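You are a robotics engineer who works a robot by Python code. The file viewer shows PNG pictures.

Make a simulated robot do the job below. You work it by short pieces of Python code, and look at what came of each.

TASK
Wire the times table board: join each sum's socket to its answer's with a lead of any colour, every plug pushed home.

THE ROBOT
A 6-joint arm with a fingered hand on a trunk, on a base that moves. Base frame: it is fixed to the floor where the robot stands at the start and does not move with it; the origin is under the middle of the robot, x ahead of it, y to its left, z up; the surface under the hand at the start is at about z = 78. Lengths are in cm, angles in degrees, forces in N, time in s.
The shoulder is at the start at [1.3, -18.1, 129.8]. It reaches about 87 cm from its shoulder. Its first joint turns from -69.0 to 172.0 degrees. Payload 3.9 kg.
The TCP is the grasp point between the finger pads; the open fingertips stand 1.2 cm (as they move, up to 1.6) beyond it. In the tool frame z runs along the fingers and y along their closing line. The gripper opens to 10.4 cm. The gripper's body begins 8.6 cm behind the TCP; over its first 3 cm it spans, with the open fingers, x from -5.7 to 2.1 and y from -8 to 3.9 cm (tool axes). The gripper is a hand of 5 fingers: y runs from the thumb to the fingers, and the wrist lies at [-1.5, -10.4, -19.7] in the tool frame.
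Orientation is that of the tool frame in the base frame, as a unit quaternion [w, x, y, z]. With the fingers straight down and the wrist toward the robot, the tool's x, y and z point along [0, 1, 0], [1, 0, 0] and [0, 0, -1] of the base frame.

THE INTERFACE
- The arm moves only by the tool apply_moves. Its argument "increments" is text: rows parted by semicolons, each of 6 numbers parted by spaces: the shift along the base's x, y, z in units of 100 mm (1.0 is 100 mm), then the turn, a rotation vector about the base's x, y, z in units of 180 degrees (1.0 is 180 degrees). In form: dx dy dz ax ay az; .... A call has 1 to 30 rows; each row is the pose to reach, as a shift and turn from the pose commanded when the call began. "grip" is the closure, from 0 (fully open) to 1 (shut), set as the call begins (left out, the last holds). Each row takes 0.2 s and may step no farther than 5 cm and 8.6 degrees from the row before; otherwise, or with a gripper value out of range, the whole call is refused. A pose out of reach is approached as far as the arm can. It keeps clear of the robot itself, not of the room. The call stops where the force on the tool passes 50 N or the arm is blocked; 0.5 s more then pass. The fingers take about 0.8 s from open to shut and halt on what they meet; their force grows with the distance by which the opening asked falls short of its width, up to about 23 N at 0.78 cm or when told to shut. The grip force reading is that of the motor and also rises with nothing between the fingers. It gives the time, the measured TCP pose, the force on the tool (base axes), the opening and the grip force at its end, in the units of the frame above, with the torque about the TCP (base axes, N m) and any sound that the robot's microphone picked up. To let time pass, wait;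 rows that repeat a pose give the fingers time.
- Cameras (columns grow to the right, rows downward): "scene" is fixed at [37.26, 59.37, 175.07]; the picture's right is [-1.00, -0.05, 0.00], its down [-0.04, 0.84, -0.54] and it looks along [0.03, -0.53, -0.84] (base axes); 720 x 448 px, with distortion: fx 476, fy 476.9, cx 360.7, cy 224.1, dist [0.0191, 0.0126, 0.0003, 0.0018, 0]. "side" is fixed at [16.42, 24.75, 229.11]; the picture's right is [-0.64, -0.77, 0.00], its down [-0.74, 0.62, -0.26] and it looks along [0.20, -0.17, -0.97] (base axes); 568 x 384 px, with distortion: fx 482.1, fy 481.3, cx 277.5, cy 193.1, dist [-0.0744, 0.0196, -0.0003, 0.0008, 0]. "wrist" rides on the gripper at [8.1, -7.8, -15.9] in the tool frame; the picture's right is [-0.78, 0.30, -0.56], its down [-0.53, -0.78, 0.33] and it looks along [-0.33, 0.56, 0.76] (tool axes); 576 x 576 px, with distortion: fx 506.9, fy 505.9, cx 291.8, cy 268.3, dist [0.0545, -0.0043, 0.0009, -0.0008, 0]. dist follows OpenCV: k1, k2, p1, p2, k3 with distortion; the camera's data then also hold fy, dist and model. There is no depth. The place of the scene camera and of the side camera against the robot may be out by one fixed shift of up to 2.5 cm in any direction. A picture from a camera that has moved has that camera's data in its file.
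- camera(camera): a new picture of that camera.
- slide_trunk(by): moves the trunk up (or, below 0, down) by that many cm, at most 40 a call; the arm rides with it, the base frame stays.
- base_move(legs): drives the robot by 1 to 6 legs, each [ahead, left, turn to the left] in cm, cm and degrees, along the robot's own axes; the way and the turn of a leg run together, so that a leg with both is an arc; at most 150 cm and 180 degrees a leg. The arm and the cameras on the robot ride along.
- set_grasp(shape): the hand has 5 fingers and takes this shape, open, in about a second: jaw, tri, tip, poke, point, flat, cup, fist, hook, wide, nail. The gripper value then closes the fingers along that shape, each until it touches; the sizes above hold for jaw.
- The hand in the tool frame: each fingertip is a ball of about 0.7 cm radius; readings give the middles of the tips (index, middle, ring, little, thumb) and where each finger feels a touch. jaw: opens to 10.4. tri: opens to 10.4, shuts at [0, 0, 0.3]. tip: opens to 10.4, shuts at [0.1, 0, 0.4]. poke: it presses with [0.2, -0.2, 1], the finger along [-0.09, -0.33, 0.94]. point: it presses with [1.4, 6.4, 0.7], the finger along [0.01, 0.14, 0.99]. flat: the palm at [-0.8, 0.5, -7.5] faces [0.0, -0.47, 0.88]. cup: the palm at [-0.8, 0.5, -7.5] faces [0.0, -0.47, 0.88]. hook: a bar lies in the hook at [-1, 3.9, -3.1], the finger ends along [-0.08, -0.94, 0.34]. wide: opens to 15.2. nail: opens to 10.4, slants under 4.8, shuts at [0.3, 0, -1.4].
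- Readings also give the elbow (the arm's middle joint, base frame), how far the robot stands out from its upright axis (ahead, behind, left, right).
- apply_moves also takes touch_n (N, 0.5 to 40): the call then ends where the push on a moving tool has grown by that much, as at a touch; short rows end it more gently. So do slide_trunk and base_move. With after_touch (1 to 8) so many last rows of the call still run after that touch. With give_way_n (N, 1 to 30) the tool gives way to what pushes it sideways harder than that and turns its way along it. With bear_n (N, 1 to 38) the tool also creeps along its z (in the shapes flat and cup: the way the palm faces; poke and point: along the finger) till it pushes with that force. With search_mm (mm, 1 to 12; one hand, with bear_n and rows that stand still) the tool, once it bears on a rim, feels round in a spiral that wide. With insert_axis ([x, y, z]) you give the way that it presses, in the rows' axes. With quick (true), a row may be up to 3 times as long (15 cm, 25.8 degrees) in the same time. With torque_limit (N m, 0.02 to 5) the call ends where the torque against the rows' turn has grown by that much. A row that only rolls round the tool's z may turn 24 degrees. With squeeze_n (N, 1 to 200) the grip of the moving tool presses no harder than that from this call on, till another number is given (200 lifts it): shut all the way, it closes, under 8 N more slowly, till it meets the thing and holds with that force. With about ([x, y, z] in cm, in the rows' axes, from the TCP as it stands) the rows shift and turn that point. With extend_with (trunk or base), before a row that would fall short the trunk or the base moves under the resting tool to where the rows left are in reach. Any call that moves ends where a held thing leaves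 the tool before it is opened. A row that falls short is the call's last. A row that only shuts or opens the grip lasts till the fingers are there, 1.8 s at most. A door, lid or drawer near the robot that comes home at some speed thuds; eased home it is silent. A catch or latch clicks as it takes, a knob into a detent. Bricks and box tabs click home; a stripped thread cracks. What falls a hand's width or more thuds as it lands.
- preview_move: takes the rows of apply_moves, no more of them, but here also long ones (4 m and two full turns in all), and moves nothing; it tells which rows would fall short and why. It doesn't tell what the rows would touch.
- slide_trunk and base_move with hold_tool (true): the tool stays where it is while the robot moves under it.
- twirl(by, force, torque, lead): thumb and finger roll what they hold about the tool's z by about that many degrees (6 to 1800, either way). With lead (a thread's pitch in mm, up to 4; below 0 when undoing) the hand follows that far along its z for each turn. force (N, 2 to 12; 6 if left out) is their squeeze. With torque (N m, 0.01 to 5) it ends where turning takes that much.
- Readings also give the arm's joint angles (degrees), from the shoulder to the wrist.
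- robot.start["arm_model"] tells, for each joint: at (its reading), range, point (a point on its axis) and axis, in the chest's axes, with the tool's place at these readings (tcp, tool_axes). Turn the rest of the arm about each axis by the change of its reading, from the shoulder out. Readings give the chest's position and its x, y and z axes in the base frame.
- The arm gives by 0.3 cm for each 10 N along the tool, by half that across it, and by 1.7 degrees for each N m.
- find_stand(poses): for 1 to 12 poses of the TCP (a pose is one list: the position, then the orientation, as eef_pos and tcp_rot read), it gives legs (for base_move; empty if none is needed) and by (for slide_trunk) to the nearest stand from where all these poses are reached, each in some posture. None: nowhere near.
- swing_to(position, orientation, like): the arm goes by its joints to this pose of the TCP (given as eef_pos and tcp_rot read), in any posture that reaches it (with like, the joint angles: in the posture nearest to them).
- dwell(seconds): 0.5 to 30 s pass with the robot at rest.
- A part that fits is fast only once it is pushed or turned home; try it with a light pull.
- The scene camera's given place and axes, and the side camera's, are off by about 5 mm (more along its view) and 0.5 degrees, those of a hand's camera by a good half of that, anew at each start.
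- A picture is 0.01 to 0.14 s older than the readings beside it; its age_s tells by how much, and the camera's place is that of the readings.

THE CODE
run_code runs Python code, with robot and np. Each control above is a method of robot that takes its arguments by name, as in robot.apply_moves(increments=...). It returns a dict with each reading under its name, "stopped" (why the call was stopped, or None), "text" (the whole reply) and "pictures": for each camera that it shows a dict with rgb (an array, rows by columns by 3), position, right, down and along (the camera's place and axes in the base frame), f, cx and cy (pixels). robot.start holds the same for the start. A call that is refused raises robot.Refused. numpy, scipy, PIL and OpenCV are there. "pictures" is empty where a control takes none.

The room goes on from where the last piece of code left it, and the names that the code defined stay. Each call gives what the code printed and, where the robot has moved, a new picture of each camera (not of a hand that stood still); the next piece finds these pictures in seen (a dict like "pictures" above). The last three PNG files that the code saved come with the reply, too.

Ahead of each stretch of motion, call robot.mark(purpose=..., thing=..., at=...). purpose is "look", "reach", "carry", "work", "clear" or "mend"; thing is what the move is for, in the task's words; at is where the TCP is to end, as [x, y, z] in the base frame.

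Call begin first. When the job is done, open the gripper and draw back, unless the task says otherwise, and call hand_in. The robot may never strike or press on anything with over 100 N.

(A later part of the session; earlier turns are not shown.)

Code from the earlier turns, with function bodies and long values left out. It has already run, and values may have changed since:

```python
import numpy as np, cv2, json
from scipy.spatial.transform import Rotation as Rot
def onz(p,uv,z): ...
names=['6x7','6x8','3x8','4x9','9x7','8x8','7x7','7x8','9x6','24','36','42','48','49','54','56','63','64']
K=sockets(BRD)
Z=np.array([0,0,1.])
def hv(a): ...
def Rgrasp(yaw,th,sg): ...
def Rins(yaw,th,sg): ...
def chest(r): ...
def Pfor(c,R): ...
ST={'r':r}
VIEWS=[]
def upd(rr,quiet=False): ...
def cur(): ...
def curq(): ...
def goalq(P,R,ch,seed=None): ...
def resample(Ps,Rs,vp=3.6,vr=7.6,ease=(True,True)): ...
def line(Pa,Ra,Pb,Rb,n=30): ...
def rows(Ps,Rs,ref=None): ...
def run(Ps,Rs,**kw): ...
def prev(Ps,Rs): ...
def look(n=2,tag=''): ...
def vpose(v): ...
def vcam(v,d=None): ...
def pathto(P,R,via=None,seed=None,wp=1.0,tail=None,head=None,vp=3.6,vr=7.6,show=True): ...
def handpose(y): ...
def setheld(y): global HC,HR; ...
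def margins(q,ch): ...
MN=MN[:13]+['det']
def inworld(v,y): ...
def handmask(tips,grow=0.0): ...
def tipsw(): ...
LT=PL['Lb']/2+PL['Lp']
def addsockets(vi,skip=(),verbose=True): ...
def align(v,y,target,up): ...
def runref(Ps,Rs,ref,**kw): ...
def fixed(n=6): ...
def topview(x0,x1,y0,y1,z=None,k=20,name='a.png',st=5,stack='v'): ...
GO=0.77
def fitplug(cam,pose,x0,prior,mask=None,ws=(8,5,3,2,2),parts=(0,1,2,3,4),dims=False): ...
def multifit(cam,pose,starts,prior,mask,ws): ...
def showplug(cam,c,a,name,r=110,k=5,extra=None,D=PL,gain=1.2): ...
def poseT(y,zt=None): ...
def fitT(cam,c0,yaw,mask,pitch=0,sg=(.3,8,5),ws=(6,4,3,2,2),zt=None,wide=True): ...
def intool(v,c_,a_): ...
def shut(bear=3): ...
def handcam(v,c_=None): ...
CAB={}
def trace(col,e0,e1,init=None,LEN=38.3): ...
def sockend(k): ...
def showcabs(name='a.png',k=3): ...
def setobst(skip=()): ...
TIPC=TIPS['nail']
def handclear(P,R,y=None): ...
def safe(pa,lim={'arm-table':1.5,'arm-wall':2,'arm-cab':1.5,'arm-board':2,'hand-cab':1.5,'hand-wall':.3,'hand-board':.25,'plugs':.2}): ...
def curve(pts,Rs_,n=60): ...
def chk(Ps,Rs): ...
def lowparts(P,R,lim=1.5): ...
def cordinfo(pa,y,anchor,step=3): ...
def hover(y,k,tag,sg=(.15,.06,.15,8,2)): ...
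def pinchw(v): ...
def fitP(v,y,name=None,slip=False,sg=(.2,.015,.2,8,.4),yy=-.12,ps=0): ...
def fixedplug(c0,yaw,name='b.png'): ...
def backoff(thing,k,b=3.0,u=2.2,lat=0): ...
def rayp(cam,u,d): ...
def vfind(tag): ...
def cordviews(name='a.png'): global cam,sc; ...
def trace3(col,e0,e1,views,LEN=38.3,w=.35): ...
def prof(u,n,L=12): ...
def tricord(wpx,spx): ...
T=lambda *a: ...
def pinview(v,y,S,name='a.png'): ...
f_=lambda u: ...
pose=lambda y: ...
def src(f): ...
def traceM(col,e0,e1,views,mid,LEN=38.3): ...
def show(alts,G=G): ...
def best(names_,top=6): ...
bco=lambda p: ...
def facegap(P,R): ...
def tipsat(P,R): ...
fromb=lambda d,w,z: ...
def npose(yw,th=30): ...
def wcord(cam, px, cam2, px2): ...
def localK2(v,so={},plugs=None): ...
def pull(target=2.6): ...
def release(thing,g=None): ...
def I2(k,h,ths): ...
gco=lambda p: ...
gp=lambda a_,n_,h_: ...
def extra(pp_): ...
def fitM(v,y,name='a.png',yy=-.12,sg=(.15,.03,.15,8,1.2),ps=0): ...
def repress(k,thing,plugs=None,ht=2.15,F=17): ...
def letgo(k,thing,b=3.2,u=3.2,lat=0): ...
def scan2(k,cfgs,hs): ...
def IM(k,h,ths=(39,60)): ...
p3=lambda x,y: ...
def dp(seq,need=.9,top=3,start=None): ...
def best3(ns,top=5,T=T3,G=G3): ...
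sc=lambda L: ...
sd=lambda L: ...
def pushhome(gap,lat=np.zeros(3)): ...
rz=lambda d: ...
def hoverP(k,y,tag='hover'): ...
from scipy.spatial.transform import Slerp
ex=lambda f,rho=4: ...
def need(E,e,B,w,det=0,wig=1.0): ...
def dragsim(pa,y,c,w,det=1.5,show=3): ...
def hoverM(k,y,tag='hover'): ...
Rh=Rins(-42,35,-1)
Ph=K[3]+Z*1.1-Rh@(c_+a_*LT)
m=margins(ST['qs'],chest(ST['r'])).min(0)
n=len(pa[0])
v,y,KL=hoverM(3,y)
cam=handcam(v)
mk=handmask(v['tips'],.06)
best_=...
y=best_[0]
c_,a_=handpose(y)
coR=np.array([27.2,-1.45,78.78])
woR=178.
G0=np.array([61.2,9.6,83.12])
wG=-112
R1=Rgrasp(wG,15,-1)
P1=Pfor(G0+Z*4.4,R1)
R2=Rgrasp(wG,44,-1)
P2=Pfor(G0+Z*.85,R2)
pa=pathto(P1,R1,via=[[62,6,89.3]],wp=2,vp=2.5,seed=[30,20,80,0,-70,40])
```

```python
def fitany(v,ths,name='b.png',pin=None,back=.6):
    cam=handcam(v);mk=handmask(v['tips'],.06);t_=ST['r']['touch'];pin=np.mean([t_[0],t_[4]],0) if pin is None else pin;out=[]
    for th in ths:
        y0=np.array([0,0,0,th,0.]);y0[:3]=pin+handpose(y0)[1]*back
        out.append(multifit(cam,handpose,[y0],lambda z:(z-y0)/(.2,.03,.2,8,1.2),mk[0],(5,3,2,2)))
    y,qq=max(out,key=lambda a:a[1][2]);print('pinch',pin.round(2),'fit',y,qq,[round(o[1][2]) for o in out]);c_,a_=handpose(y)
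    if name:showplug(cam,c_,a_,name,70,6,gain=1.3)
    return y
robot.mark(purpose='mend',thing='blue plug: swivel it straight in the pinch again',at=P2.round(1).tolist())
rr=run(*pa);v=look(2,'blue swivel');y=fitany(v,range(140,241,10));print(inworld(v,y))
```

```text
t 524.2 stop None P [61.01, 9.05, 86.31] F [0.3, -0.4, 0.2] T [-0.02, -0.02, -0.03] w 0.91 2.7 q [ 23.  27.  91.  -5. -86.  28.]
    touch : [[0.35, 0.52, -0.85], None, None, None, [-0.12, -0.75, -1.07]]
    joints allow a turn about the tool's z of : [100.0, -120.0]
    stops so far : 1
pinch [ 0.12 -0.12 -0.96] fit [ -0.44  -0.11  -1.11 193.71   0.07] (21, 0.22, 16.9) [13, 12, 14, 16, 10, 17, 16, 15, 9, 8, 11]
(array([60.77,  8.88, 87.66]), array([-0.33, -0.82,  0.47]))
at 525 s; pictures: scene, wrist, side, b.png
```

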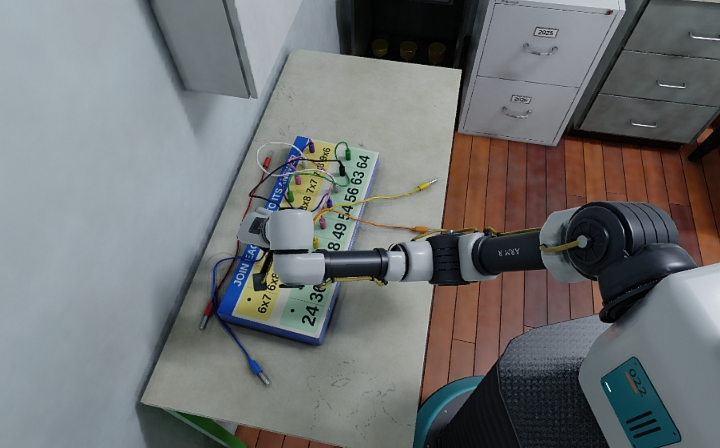

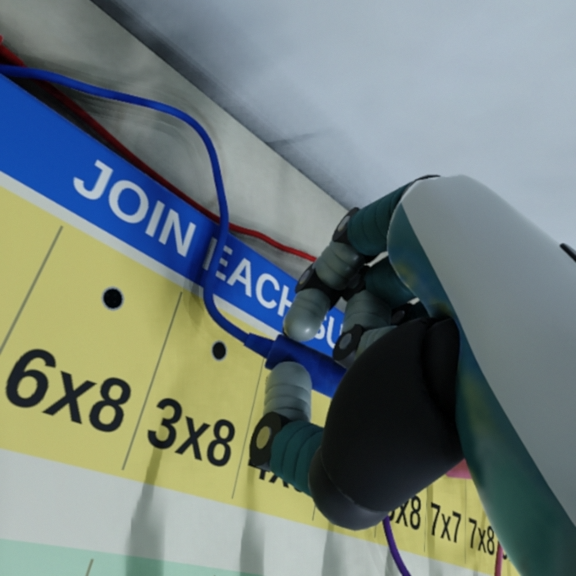

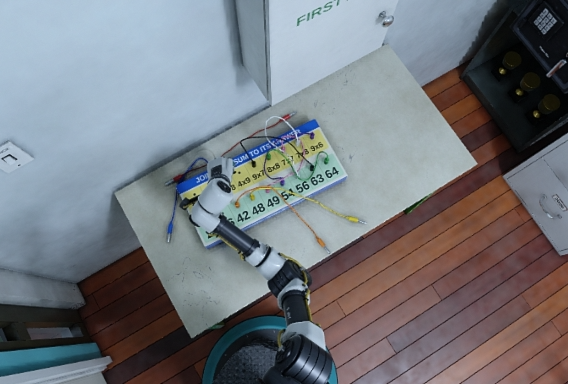

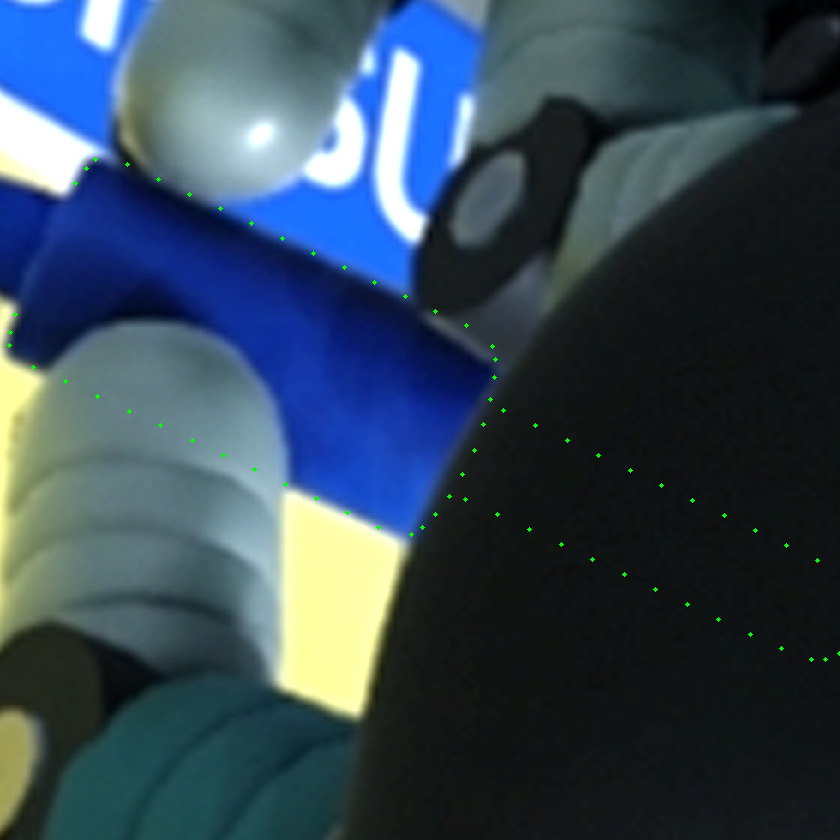

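```python
R2=Rgrasp(wG,48,-1);G0=np.array([61.0,9.0,83.12]);P2=Pfor(G0+Z*.9,R2);print(handclear(P2,R2).round(1),TIPC)
Pa,Ra=cur();g0=Pa+Ra@TIPC;n=14;s=np.linspace(0,1,n+1)[1:];sl=Slerp([0,1],Rot.from_matrix([Ra,R2]))
hz=1-(1-s)**2.2;rt=s*s*(3-2*s)
Rs=sl(rt).as_matrix();Ps=np.array([g0+(G0+Z*.9-g0)*h_-R_@TIPC for h_,R_ in zip(hz,Rs)]);chk(Ps,Rs)
if 'every' in prev(Ps,Rs):
    rr=run(Ps,Rs,touch_n=4);print(tipsw()[[0,4]]);v=look(2,'blue laid');y=fitany(v,range(120,181,10));print(inworld(v,y))
```

```text
[ 5.3 11.2  0.3  3.5  4.6] [ 0.2  -0.1  -1.42]
arm-table 8.5, arm-wall 18.4, arm-cab 20.7, arm-board 4.3, hand-table 5.3, hand-wall 11.2, hand-cab 20.6, hand-board 0.3, self 3.3, plugs 3.5, joint 30.2, -j6 79.6, elbow 65.3, det 29.2
hand [ 5.28 11.19  0.26  3.48  3.94] q end [ 29.  13.  65. -45. -80.  19.]
14 rows; preview: every row is in reach
t 527.4 stop stopped in row 11: the force on the tool changed by as much as was asked; the commanded pose now lies on the row's line, as far along as the tool got P [60.77, 8.0, 83.47] F [0.1, 0.2, 1.8] T [-0.01, 0.0, -0.01] w 0.65 3.8 q [ 28.  16.  72. -35. -81.  20.]
    touch : [[0.34, 0.29, -0.83], None, None, None, [0.21, -0.69, -0.75]]
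    joints allow a turn about the tool's z of : [70.0, -100.0]
    stops so far : 1
    stopped in row 11 : the force on the tool changed by as much as was asked; the commanded pose now lies on the row's line, as far along as the tool got
[[61.93  8.78 84.26]
 [60.06  9.48 84.56]]
pinch [ 0.28 -0.2  -0.79] fit [ -0.07  -0.2   -0.39 145.36   0.16] (28, 0.72, 14.4) [12, 7, 10, 14, 9, 9, 12]
(array([60.44,  8.28, 84.01]), array([-0.37, -0.92,  0.08]))
at 527 s; pictures: scene, wrist, side, b.png
```

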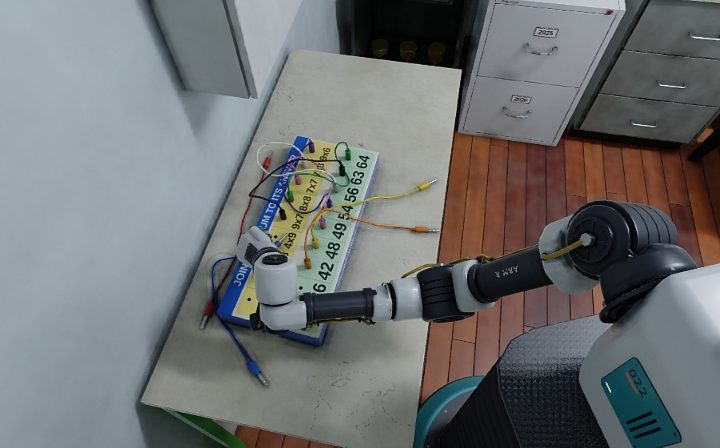

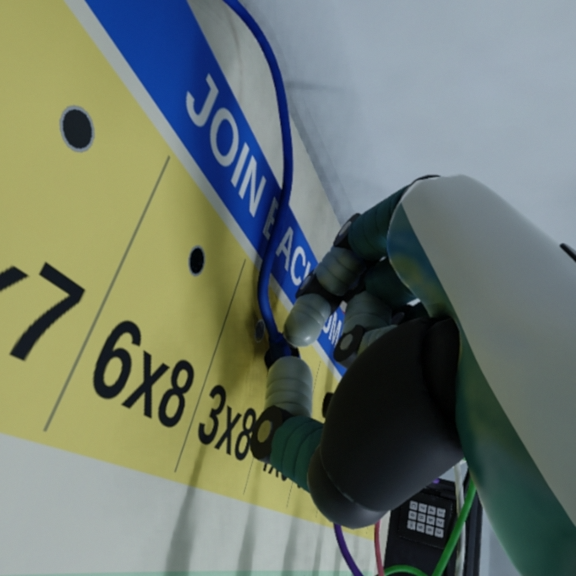

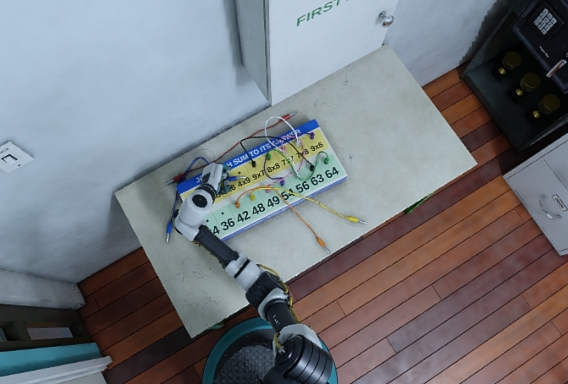

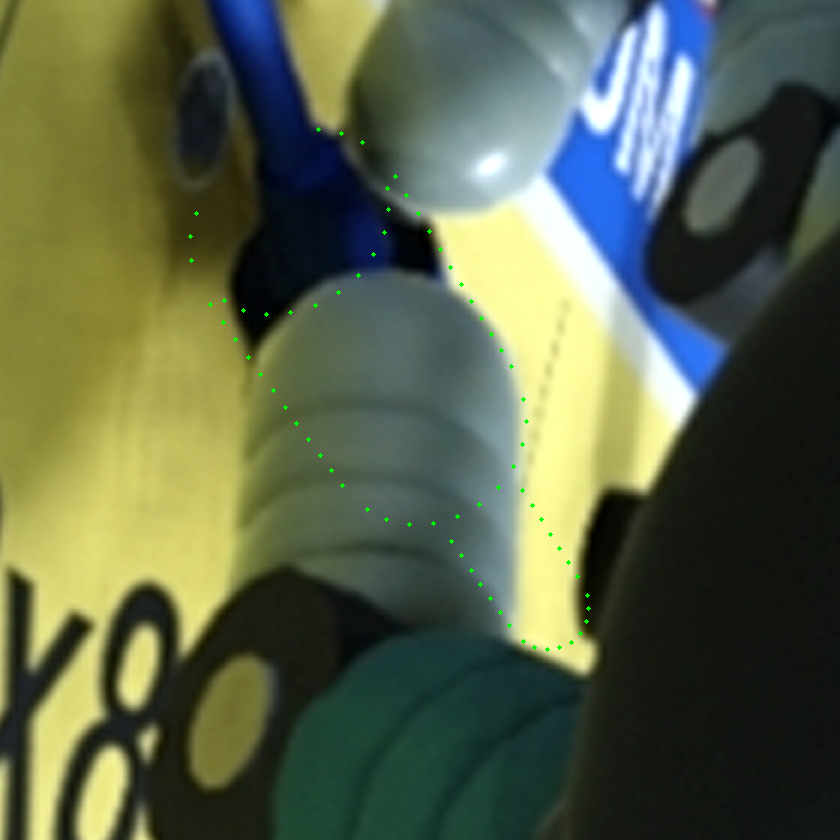

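```python
Pa,Ra=cur();setheld(None);g0=Pa+Ra@TIPC;R3=Rgrasp(wG,45,-1);P3=Pfor(g0+hv(wG)*1.0+Z*2.0,R3)
robot.mark(purpose='mend',thing='blue plug: grip anew',at=Pfor(g0+hv(wG)*1.2-Z*.4,R3).round(1).tolist())
rr=upd(robot.apply_moves(increments=rows([Pa],[Ra]),grip=GO))
Pa,Ra=cur();Ps,Rs=curve([Pa,Pa+Z*.8,P3],[Ra,Ra,R3]);rr=run(*resample(Ps,Rs,vp=1.0,vr=3))
v=look(2,'blue on board');c=vcam(v);mk=handmask(v['tips'],.06)
yT,qq=fitT(c,g0+hv(wG)*1.9,wG,mk[0]|mk[1],0,(.6,10,5),(6,4,3,2,2),zt=83.12);c2,a2=poseT(yT,83.12);print(c2,yT,qq);showplug(c,c2,a2,'b.png',60,7)
```

```text
t 528.8 stop None P [60.79, 7.95, 83.47] F [0.7, 0.0, -0.5] T [-0.03, 0.03, 0.03] w 2.39 0.0 q [ 28.  16.  73. -35. -81.  20.]
    mean force : [0.3, -0.14, 0.47]
    joints allow a turn about the tool's z of : [70.0, -100.0]
    stops so far : 1
t 530.5 stop None P [60.25, 6.92, 85.67] F [-0.4, 0.5, -0.6] T [0.03, -0.02, 0.01] w 2.39 0.0 q [ 28.  16.  73. -40. -83.  16.]
    joints allow a turn about the tool's z of : [70.0, -100.0]
    stops so far : 1
[60.29  7.88 83.93] [  60.29    7.88 -110.52    6.01] (55, 0.61, 29.9)
at 531 s; pictures: scene, wrist, side, b.png
```

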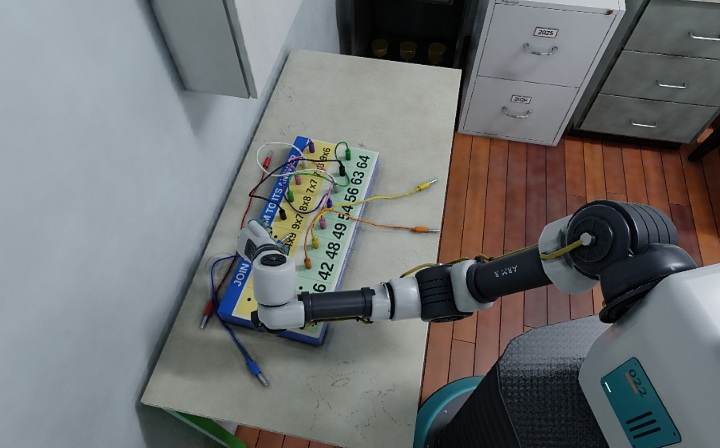

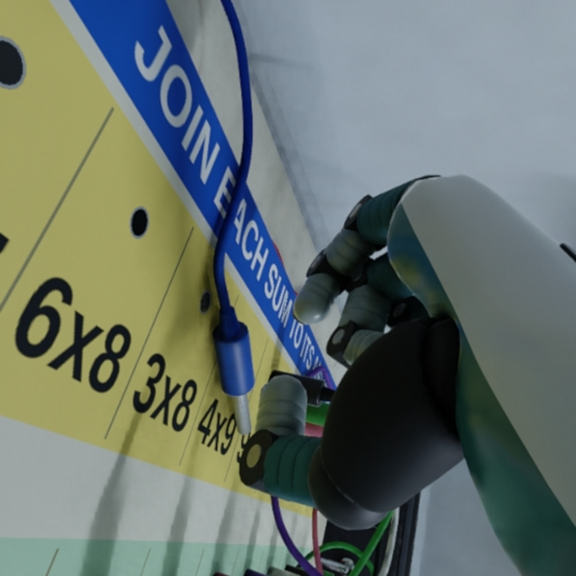

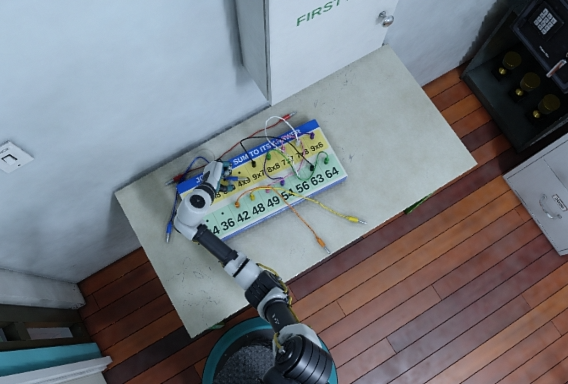

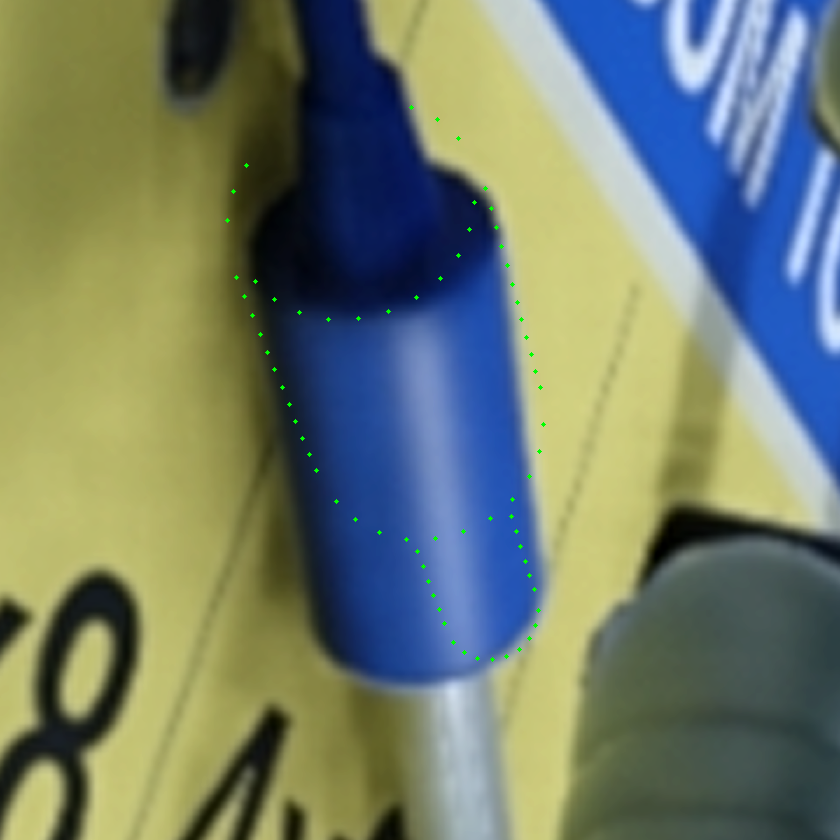

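```python
out=[]
for w in(-122,-130,-138):
    p0=onz(c,np.array([235,362.]),83.8) if True else None
    out.append(fitT(c,np.array(p0).ravel(),w,mk[0]|mk[1],0,(.4,8,5),(6,4,3,2,2),zt=83.12));print(np.array(p0).round(2),out[-1])
yT,qq=max(out,key=lambda a:a[1][2]);c2,a2=poseT(yT,83.12);showplug(c,c2,a2,'b.png',75,6)
for dy in(0,6,12):
  for th in(45,42):
    R=Rgrasp(yT[2]+dy,th,-1);P_=Pfor(np.r_[c2[:2],83.95]-hv(yT[2])*.6,R);print(dy,th,handclear(P_,R).round(1),goalq(P_,R,chest(ST['r']),curq()).round())
```

```text
[59.69  6.9  83.8 ] (array([  59.83,    7.12, -132.1 ,   -0.77]), (72, 0.48, 52.3))
[59.69  6.9  83.8 ] (array([  59.83,    7.1 , -132.07,   -0.68]), (71, 0.45, 53.8))
[59.69  6.9  83.8 ] (array([  59.82,    7.1 , -132.02,   -0.65]), (71, 0.47, 53.2))
0 45 [ 5.2 11.7  0.2  3.7  4.9] [ 38.  14.  51. -44. -90.  34.]
0 42 [ 5.2 11.9  0.2  3.7  4.9] [ 37.  15.  54. -41. -90.  34.]
6 45 [ 5.2 11.8  0.2  3.5  4.6] [ 34.  15.  57. -43. -87.  29.]
6 42 [ 5.2 11.8  0.2  3.5  4.5] [ 33.  15.  60. -40. -87.  30.]
12 45 [ 5.2 11.7  0.2  3.3  4.2] [ 31.  15.  63. -42. -84.  25.]
12 42 [ 5.2 11.8  0.2  3.3  4.1] [ 30.  16.  65. -39. -84.  25.]
at 531 s; pictures: b.png
```

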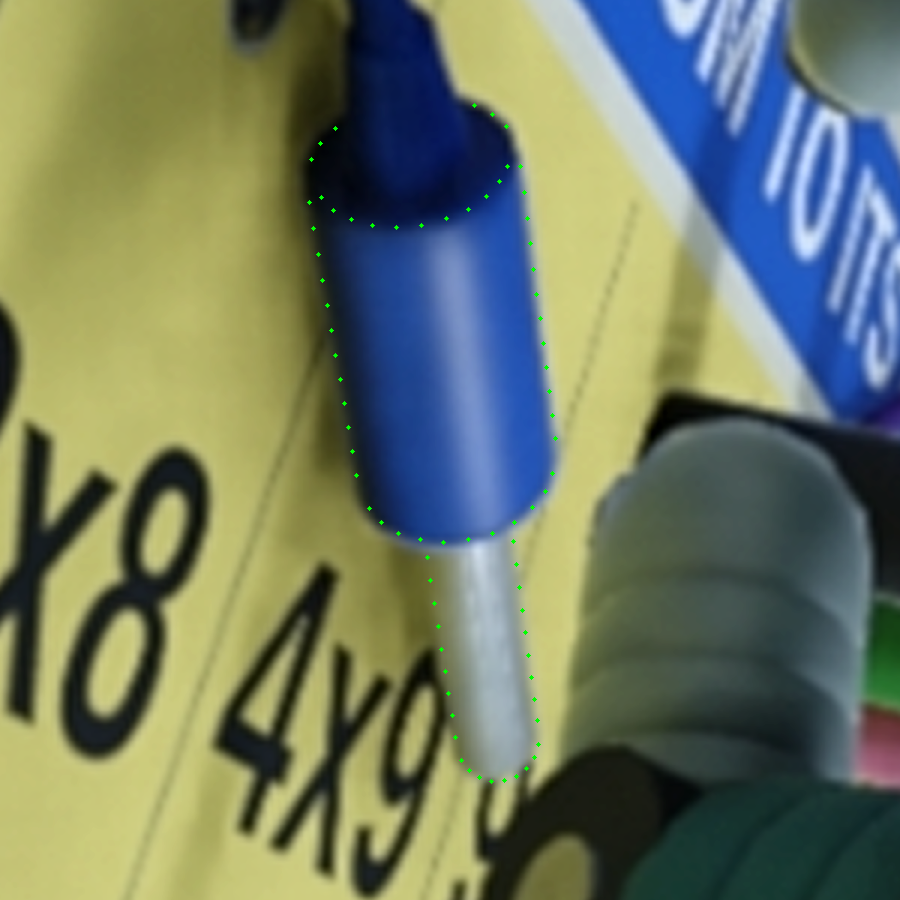

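```python
R=Rgrasp(yT[2],46,-1);g=np.r_[c2[:2],83.95]-hv(yT[2])*.62;P=Pfor(g,R);ref=vpose(v)
a=resample(*line(*ref,P+Z*1.7,R),vp=.9,vr=5,ease=(True,False))
hs=(1.1,.65,.42,.28,.17,.08,0)
rr=runref(np.r_[a[0],[P+Z*h for h in hs]],np.r_[a[1],[R]*len(hs)],ref,touch_n=3);print(P,tipsw()[[0,4]])
if not rr['stopped'] or abs(tipsw()[0][2]-83.9)<.3:
    shut();v=look(2,'blue regripped');y0=intool(v,c2,a2);t_=ST['r']['touch'];ym=(t_[0][1]+t_[4][1])/2;print(y0,ym)
    y=fitM(v,y0,'a.png',yy=ym);setheld(y)
```

```text
t 533.4 stop None P [59.92, 6.65, 83.01] F [-0.3, 0.5, 0.0] T [0.03, -0.03, 0.01] w 2.4 0.1 q [ 39.  14.  50. -45. -90.  34.]
    joints allow a turn about the tool's z of : [30.0, -90.0]
    stops so far : 1
[59.54  6.63 83.11] [[62.12  6.28 83.78]
 [59.36  8.81 83.9 ]]
t 535.4 stop None P [59.91, 6.66, 83.05] F [0.3, -1.2, 3.8] T [0.03, -0.06, -0.03] w 0.96 5.5 q [ 39.  14.  50. -45. -90.  34.]
    mean force : [0.38, -0.96, 2.59]
    touch : [[0.36, 0.64, -0.98], None, None, None, [0.26, -0.78, -1.23]]
    joints allow a turn about the tool's z of : [30.0, -90.0]
    stops so far : 1
[0.3, 1.14, -1.38] [0.22, -1.35, -1.44] [[61.56090207285208, 6.790789802107325, 83.79257415354793], [59.69687759231411, 8.441066422194355, 83.90257330422314]]
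[ -0.23  -0.23  -0.69 134.98  -0.17] -0.07
in hand [ -0.29  -0.07  -0.7  132.77   0.43] (35, 0.29, 26.0) tip [-3.24 -0.04  2.5 ]
at 535 s; pictures: scene, wrist, side, a.png
```

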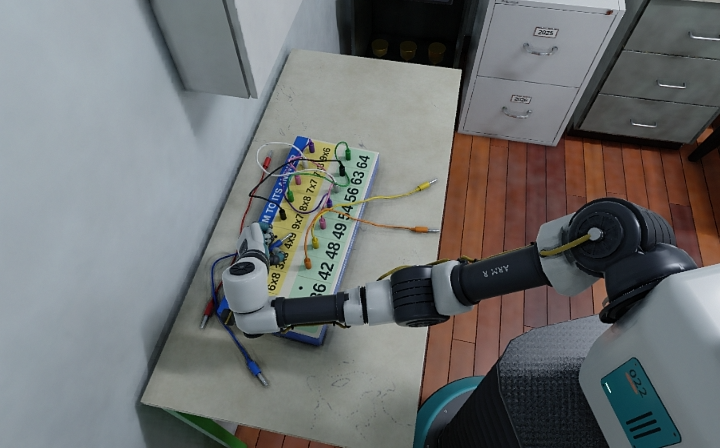

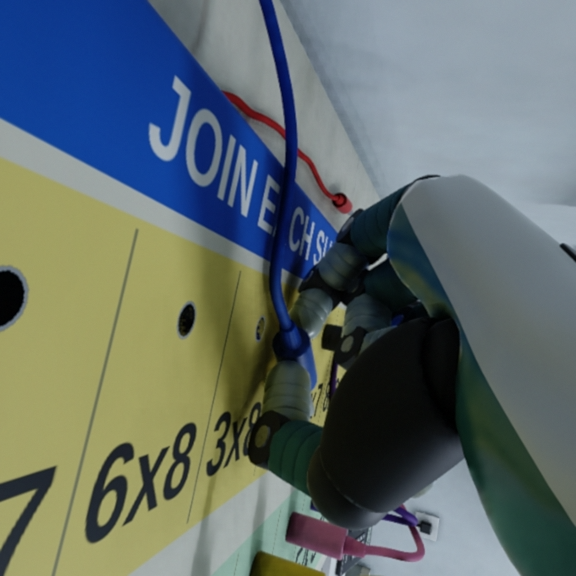

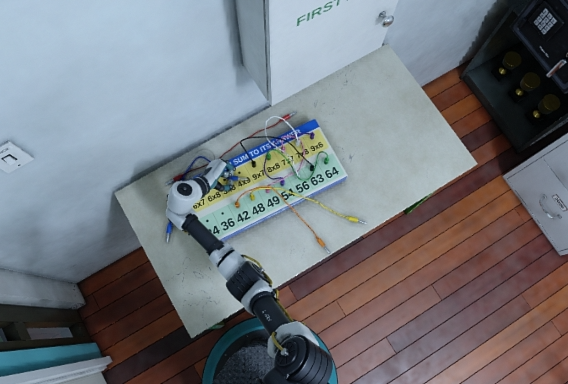

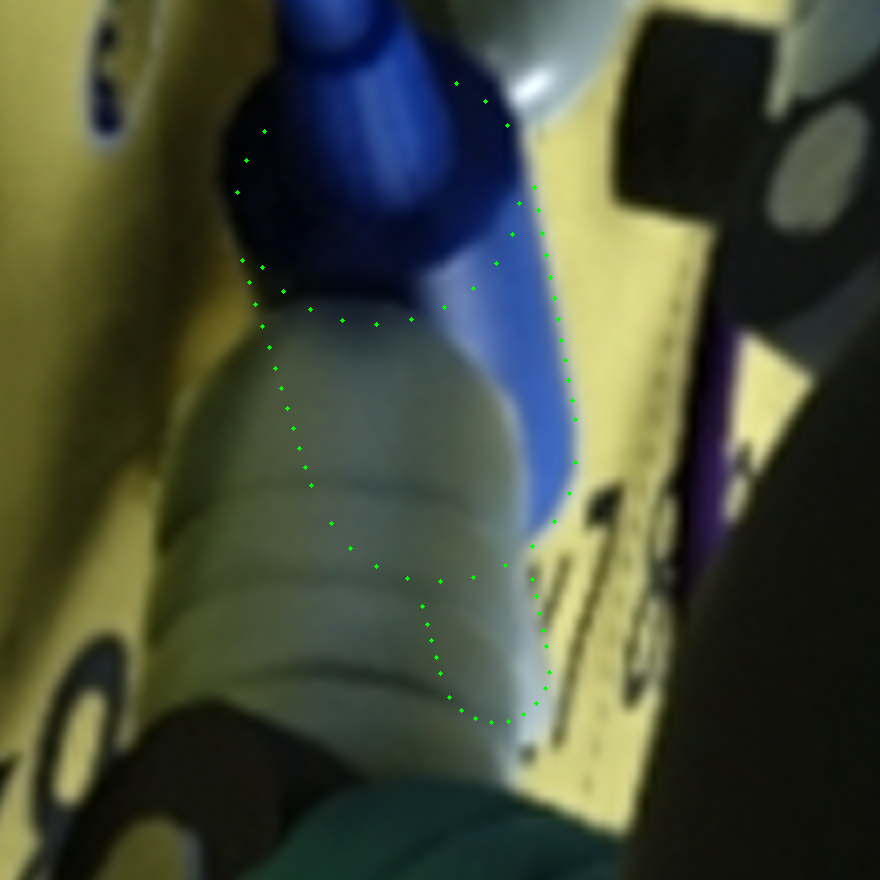

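```python
def fitM2(v,y,name='b.png',yy=None,ps=0,ds=(0,-.25,-.5,.25),dths=(-4,0,4,8)):
    t_=ST['r']['touch'];f_=ST['r']['fingertips'];yy=((t_[0][1]+t_[4][1])/2+(f_[0][1]+f_[4][1])/2+.06)/2 if yy is None else yy
    y=np.array(y,float);y[1]=yy;y[4]=ps;cam=handcam(v);mk=handmask(v['tips'],.06);c_,a_=handpose(y);out=[]
    for d in ds:
        for dth in dths:
            y0=y.copy();y0[3]+=dth;y0[:3]=c_-a_*.5+handpose(y0)[1]*(.5+d)
            out.append(fitplug(cam,handpose,y0,lambda z:(z-y0)/(.15,.03,.15,8,1.2),mk[0],(4,3,2,2)))
    out.sort(key=lambda a:-a[1][2]);y,qq=out[0];c_,a_=handpose(y);print('in hand',y,qq,'tip',c_+a_*LT);print('   next',[(o[0][[0,2,3]].round(2).tolist(),round(o[1][2])) for o in out[1:4]])
    if name:showplug(cam,c_,a_,name,55,8,gain=1.2)
    return y
y=fitM2(v,y);setheld(y);c_,a_=handpose(y)
Rh=Rins(-52,44,-1);Ph=K[3]+Z*1.0-Rh@(c_+a_*LT)
pa=pathto(Ph,Rh,head=Z*2,tail=Z*.8,via=[[61.3,6,88.5]],wp=3,vp=2.0,vr=6.5,seed=[30,15,60,-40,-95,155]);print(safe(pa))
for p,R in list(zip(*pa))[::2]:print(p.round(1),'exit',(-R@a_).round(2),'tip',(p+R@(c_+a_*LT)).round(1),handclear(p,R).round(1))
```

```text
in hand [ -0.03  -0.07  -0.97 133.28  -0.  ] (38, 0.27, 29.6) tip [-3.01 -0.07  2.2 ]
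   next [([-0.04, -0.96, 133.45], 29), ([-0.08, -0.91, 133.73], 29), ([-0.04, -0.96, 133.46], 29)]
q0 [ 40.  15.  52. -44. -91.  31.] q1 [  37.   16.   59.  -43. -105.  155.]
arm-table 11.3, arm-wall 14.6, arm-cab 26.8, arm-board 6.6, hand-table 6.8, hand-wall 7.8, hand-cab 19.8, hand-board 1.8, self 5.3, plugs 2.3, joint 10.1, -j6 91.3, elbow 51.9, det 39.2
[[59.9, 6.7, 85.1], [60.4, 6.6, 86.1], [60.8, 6.6, 87.0], [61.1, 6.4, 87.7], [61.2, 6.2, 88.2], [61.3, 6.0, 88.5], [61.2, 5.6, 88.6], [61.0, 4.9, 88.6]]
24 rows; preview: every row is in reach
True
[59.9  6.7 83.7] exit [0.67 0.75 0.02] tip [57.4  4.  84.4] [ 5.8 11.3  0.8  4.1  5. ]
[60.1  6.7 85.5] exit [0.71 0.7  0.08] tip [57.4  4.1 85.9] [ 7.5 11.4  2.5  4.6  4.9]
[60.5  6.6 86.2] exit [0.78 0.6  0.21] tip [57.4  4.5 86.1] [ 8.2 10.6  3.2  5.4  4.2]
[60.8  6.6 86.9] exit [0.8  0.49 0.34] tip [57.5  4.9 86.3] [8.8 9.2 3.8 5.6 3.9]
[61.   6.5 87.5] exit [0.79 0.39 0.48] tip [57.7  5.2 86.3] [9.2 8.3 4.2 5.6 3.7]
[61.2  6.3 88. ] exit [0.74 0.29 0.61] tip [58.   5.5 86.2] [9.6 7.8 4.6 5.6 3.7]
[61.3  6.2 88.3] exit [0.65 0.2  0.73] tip [58.4  5.8 86. ] [10.   7.9  5.   5.5  3.9]
[61.3  6.  88.5] exit [0.54 0.12 0.83] tip [58.8  5.9 85.7] [10.2  8.4  5.2  5.4  3.4]
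[61.3  5.7 88.5] exit [0.4  0.07 0.92] tip [59.3  5.9 85.4] [10.5  9.4  5.5  5.1  3. ]
[61.1  5.1 88.6] exit [0.24 0.04 0.97] tip [59.8  5.5 85.1] [10.7 10.8  5.7  4.8  2.3]
[60.9  4.4 88.6] exit [0.07 0.03 1.  ] tip [60.2  4.9 85. ] [10.3 12.5  5.3  4.4  1.7]
[60.7  4.  88.3] exit [-0.03  0.04  1.  ] tip [60.5  4.5 84.6] [ 9.5 13.6  4.5  3.6  1.2]
at 535 s; pictures: scene, wrist, side, b.png
```

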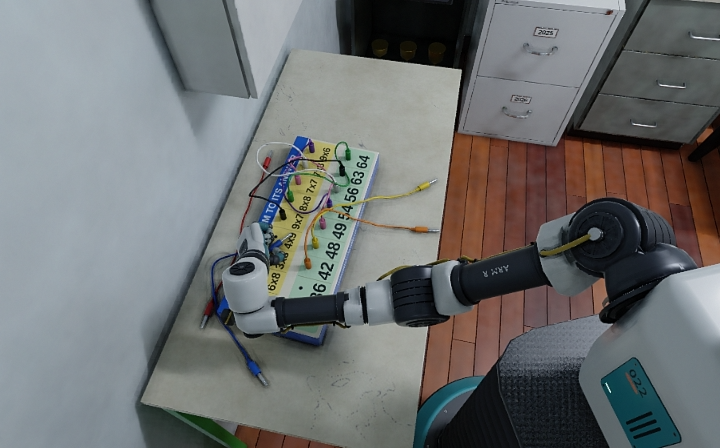

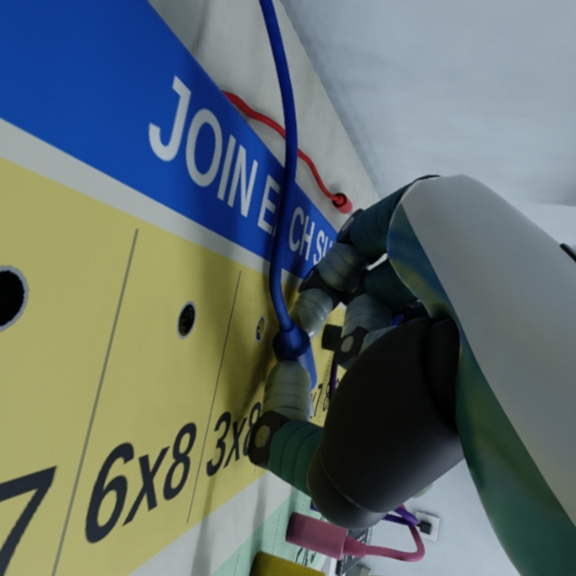

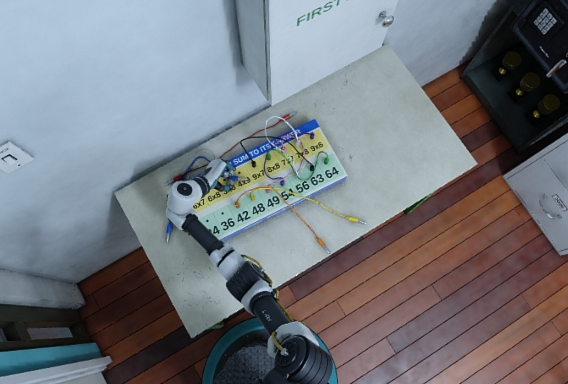

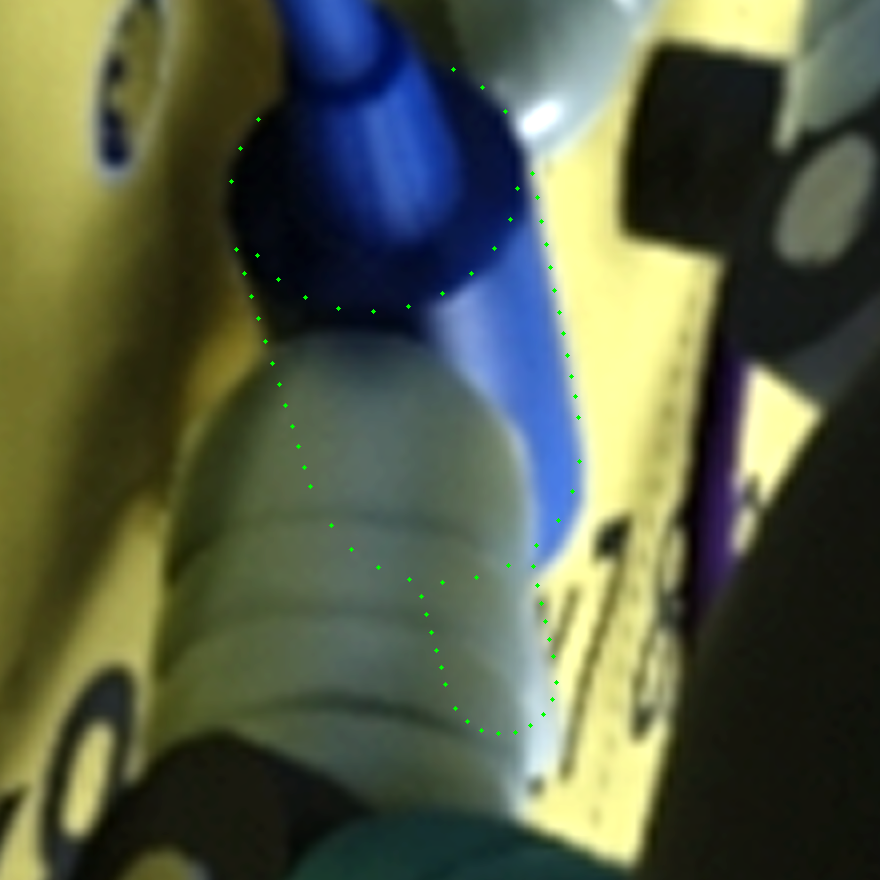

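```python
def hoverM(k,y,tag='hover'):
    v=look(3,tag+' '+names[k]);t_=ST['r']['touch'];print('touch',t_[0],t_[4])
    y=fitM2(v,y,'b.png',dths=(-4,0,4,8,14));so=addsockets(len(VIEWS)-1);KL=localK2(v,so);pinview(v,y,KL[k]);setheld(y);return v,y,KL
Pa,Ra=cur()
robot.mark(purpose='carry',thing='blue plug to the 4x9 socket',at=Ph.round(1).tolist())
rr=run(np.r_[[Pa],pa[0]],np.r_[[Ra],pa[1]],squeeze_n=10);v,y,KL=hoverM(3,y)
```

```text
t 540.8 stop None P [60.66, 3.85, 87.64] F [0.3, 0.2, -0.6] T [-0.04, 0.02, 0.02] w 0.87 5.0 q [  36.   16.   59.  -43. -104.  156.]
    touch : [[0.31, 0.63, -1.24], None, None, None, [0.36, -0.82, -1.39]]
    joints allow a turn about the tool's z of : [20.0, -320.0]
    stops so far : 1
touch [0.31, 0.63, -1.24] [0.36, -0.82, -1.39]
in hand [ -0.12  -0.1   -0.85 138.35  -0.5 ] (36, 0.38, 24.8) tip [-3.37 -0.14  2.04]
   next [([-0.03, -0.94, 138.63], 25), ([-0.11, -0.85, 138.39], 24), ([-0.08, -0.89, 138.03], 24)]
socket px off {}
9x6 [0.5 1. ] (41, 0.33, 29.0); 54 [0.6 0.3] (35, 0.55, 21.3); 7x7 [0.4 0.9] (48, 0.23, 37.4); 56 [0.7 1.1] (51, 0.26, 33.9); 7x8 [-0.3  0.6] (37, 0.5, 23.1); 63 [0.3 0.6] (42, 0.49, 30.4); 64 [0.1 0.4] (42, 0.46, 28.9); 8x8 [0.7 1.5] (45, 0.28, 31.7); 
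corr [ 0.01  0.08 -0.    0.03  0.04  0.05] res [[-0.3, -0.2], [0.0, 0.4], [-0.0, 0.0], [-0.2, -0.4], [0.6, 0.3], [0.0, 0.1], [0.2, 0.2], [-0.2, -0.5]]
tip-S [-0.17  0.44  0.7 ] [-0.02  0.04 -1.  ]
at 541 s; pictures: scene, wrist, side, b.png, a.png
```

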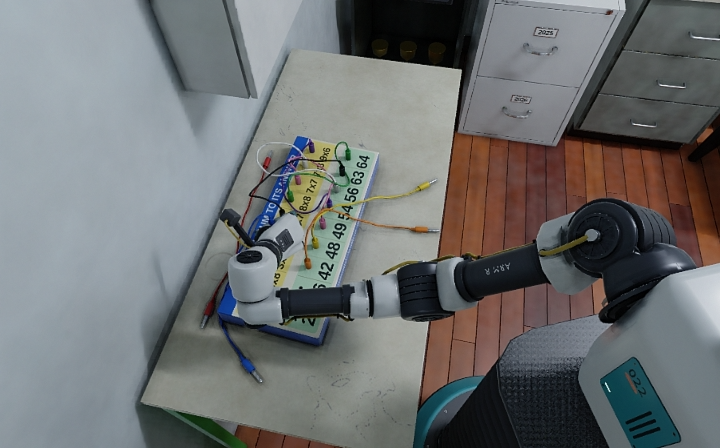

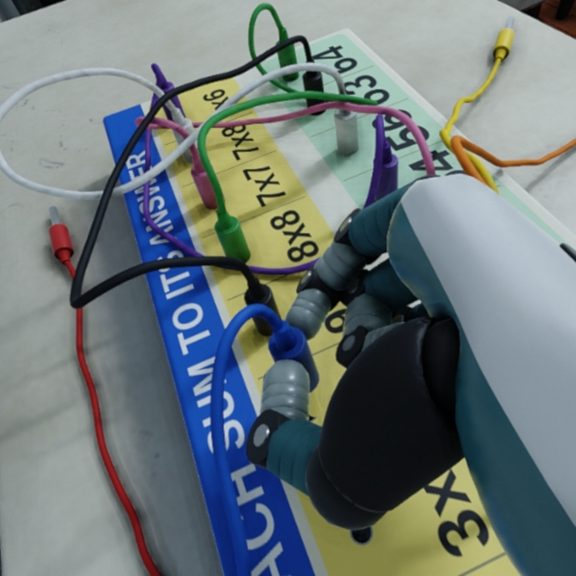

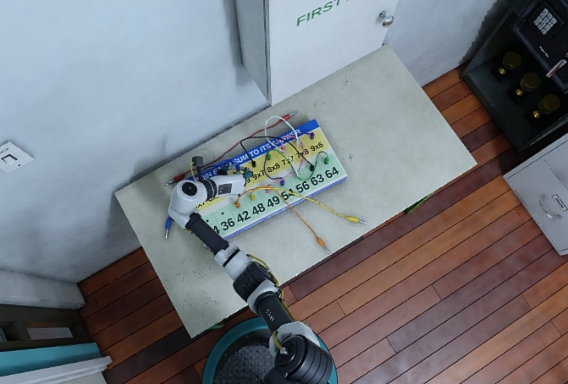

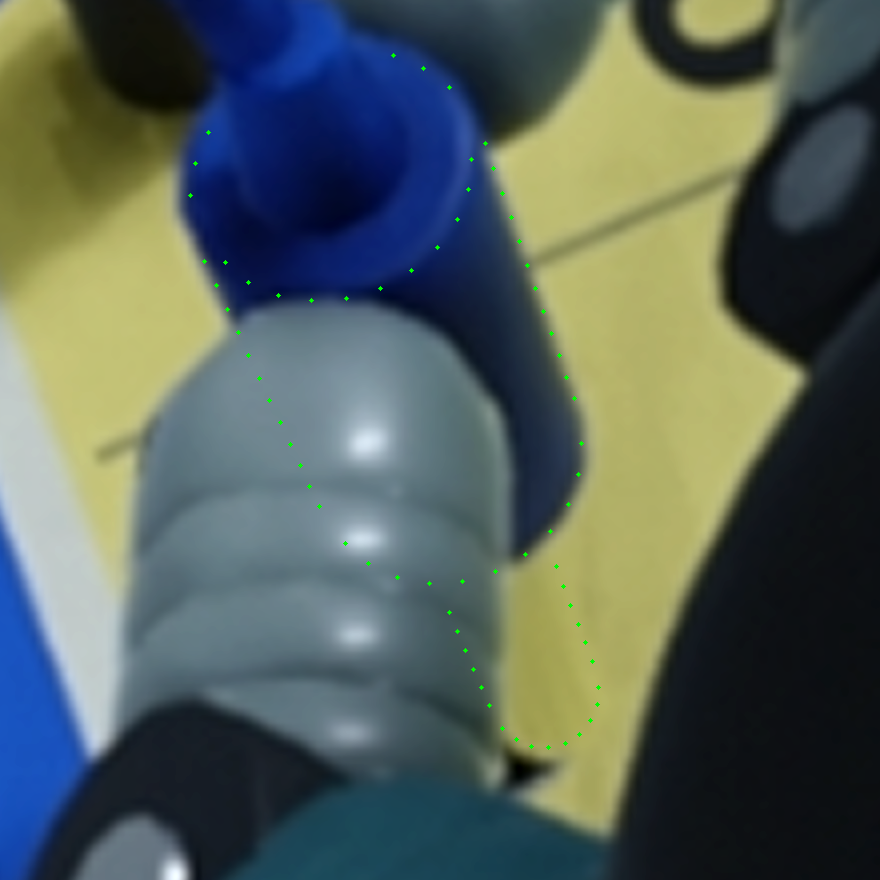

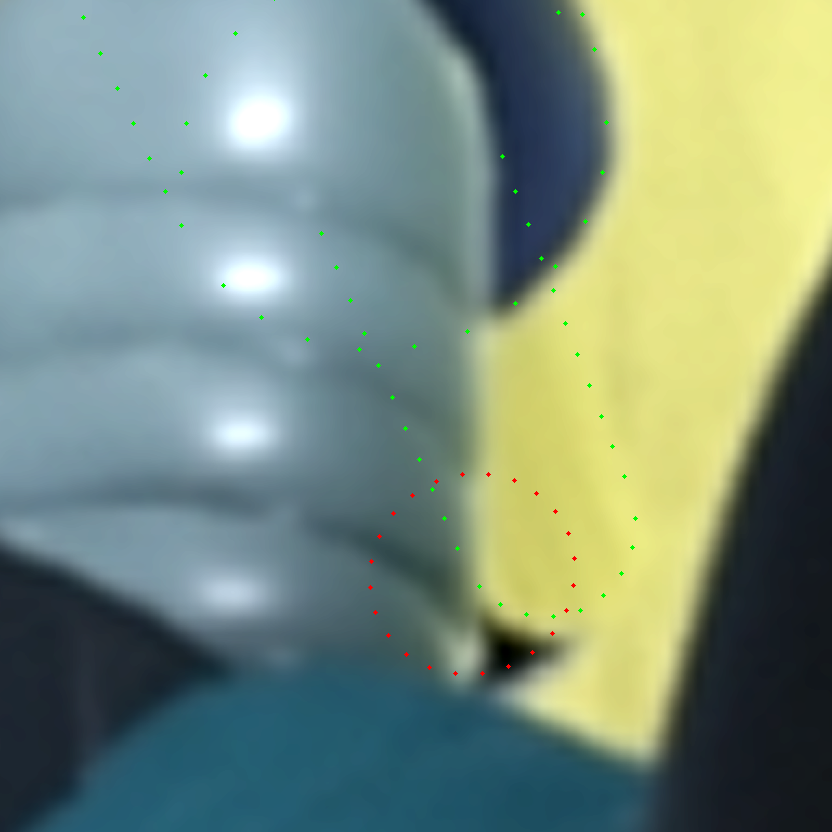

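```python
y=np.array([-.07,-.1,-.91,138.5,-.9])
P_,R_,ref=align(v,y,KL[3],.3);print(P_-ref[0],handclear(P_-Z*1.3,R_).round(1))
robot.mark(purpose='work',thing='blue plug into the 4x9 socket',at=(P_-Z*3.3).round(1).tolist())
rr=runref(*resample(*line(*ref,P_,R_),vp=.6,vr=3),ref)
v=look(3,'over 4x9');y2=fitM2(v,y,'b.png',ps=-.9,ds=(0,-.15),dths=(0,3));so=addsockets(len(VIEWS)-1);KL=localK2(v,so);pinview(v,y2,KL[3]);print(inworld(v,y)[0]+inworld(v,y)[1]*LT-KL[3])
```

```text
[ 0.1  -0.29 -0.44] [ 6.9 13.9  1.8  1.3  0.3]
t 542.1 stop None P [60.8, 3.65, 87.11] F [-0.7, 0.1, -0.2] T [0.01, 0.0, 0.02] w 0.87 3.9 q [  36.   15.   57.  -45. -103.  158.]
    touch : [[0.3, 0.59, -1.21], None, None, None, [0.3, -0.79, -1.32]]
    joints allow a turn about the tool's z of : [10.0, -320.0]
    stops so far : 1
in hand [ -0.09  -0.12  -0.85 138.28  -1.1 ] (35, 0.24, 25.4) tip [-3.33 -0.2   2.05]
   next [([-0.09, -0.85, 138.32], 25), ([-0.07, -0.88, 138.37], 24), ([-0.06, -0.88, 138.38], 23)]
socket px off {}
9x6 [2.7 2.5] (42, 0.33, 27.8); 54 [ 0.6 -1.3] (31, 0.59, 20.1); 56 [ 0.8 -0.7] (52, 0.25, 35.8); 63 [ 0.9 -0.8] (42, 0.46, 30.3); 64 [ 1.  -0.9] (37, 0.51, 24.6); 8x8 [ 1.2 -1.1] (43, 0.33, 33.9); 
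corr [-0.05 -0.11 -0.03  0.11  0.15 -0.04] res [[-1.2, -2.7], [0.2, 0.2], [0.1, -0.1], [0.1, 0.3], [0.0, 0.5], [0.2, 0.1]]
tip-S [-0.03 -0.    0.22] [ 0.01  0.   -1.  ]
[-0.08  0.02  0.27]
at 542 s; pictures: scene, wrist, side, b.png, a.png
```

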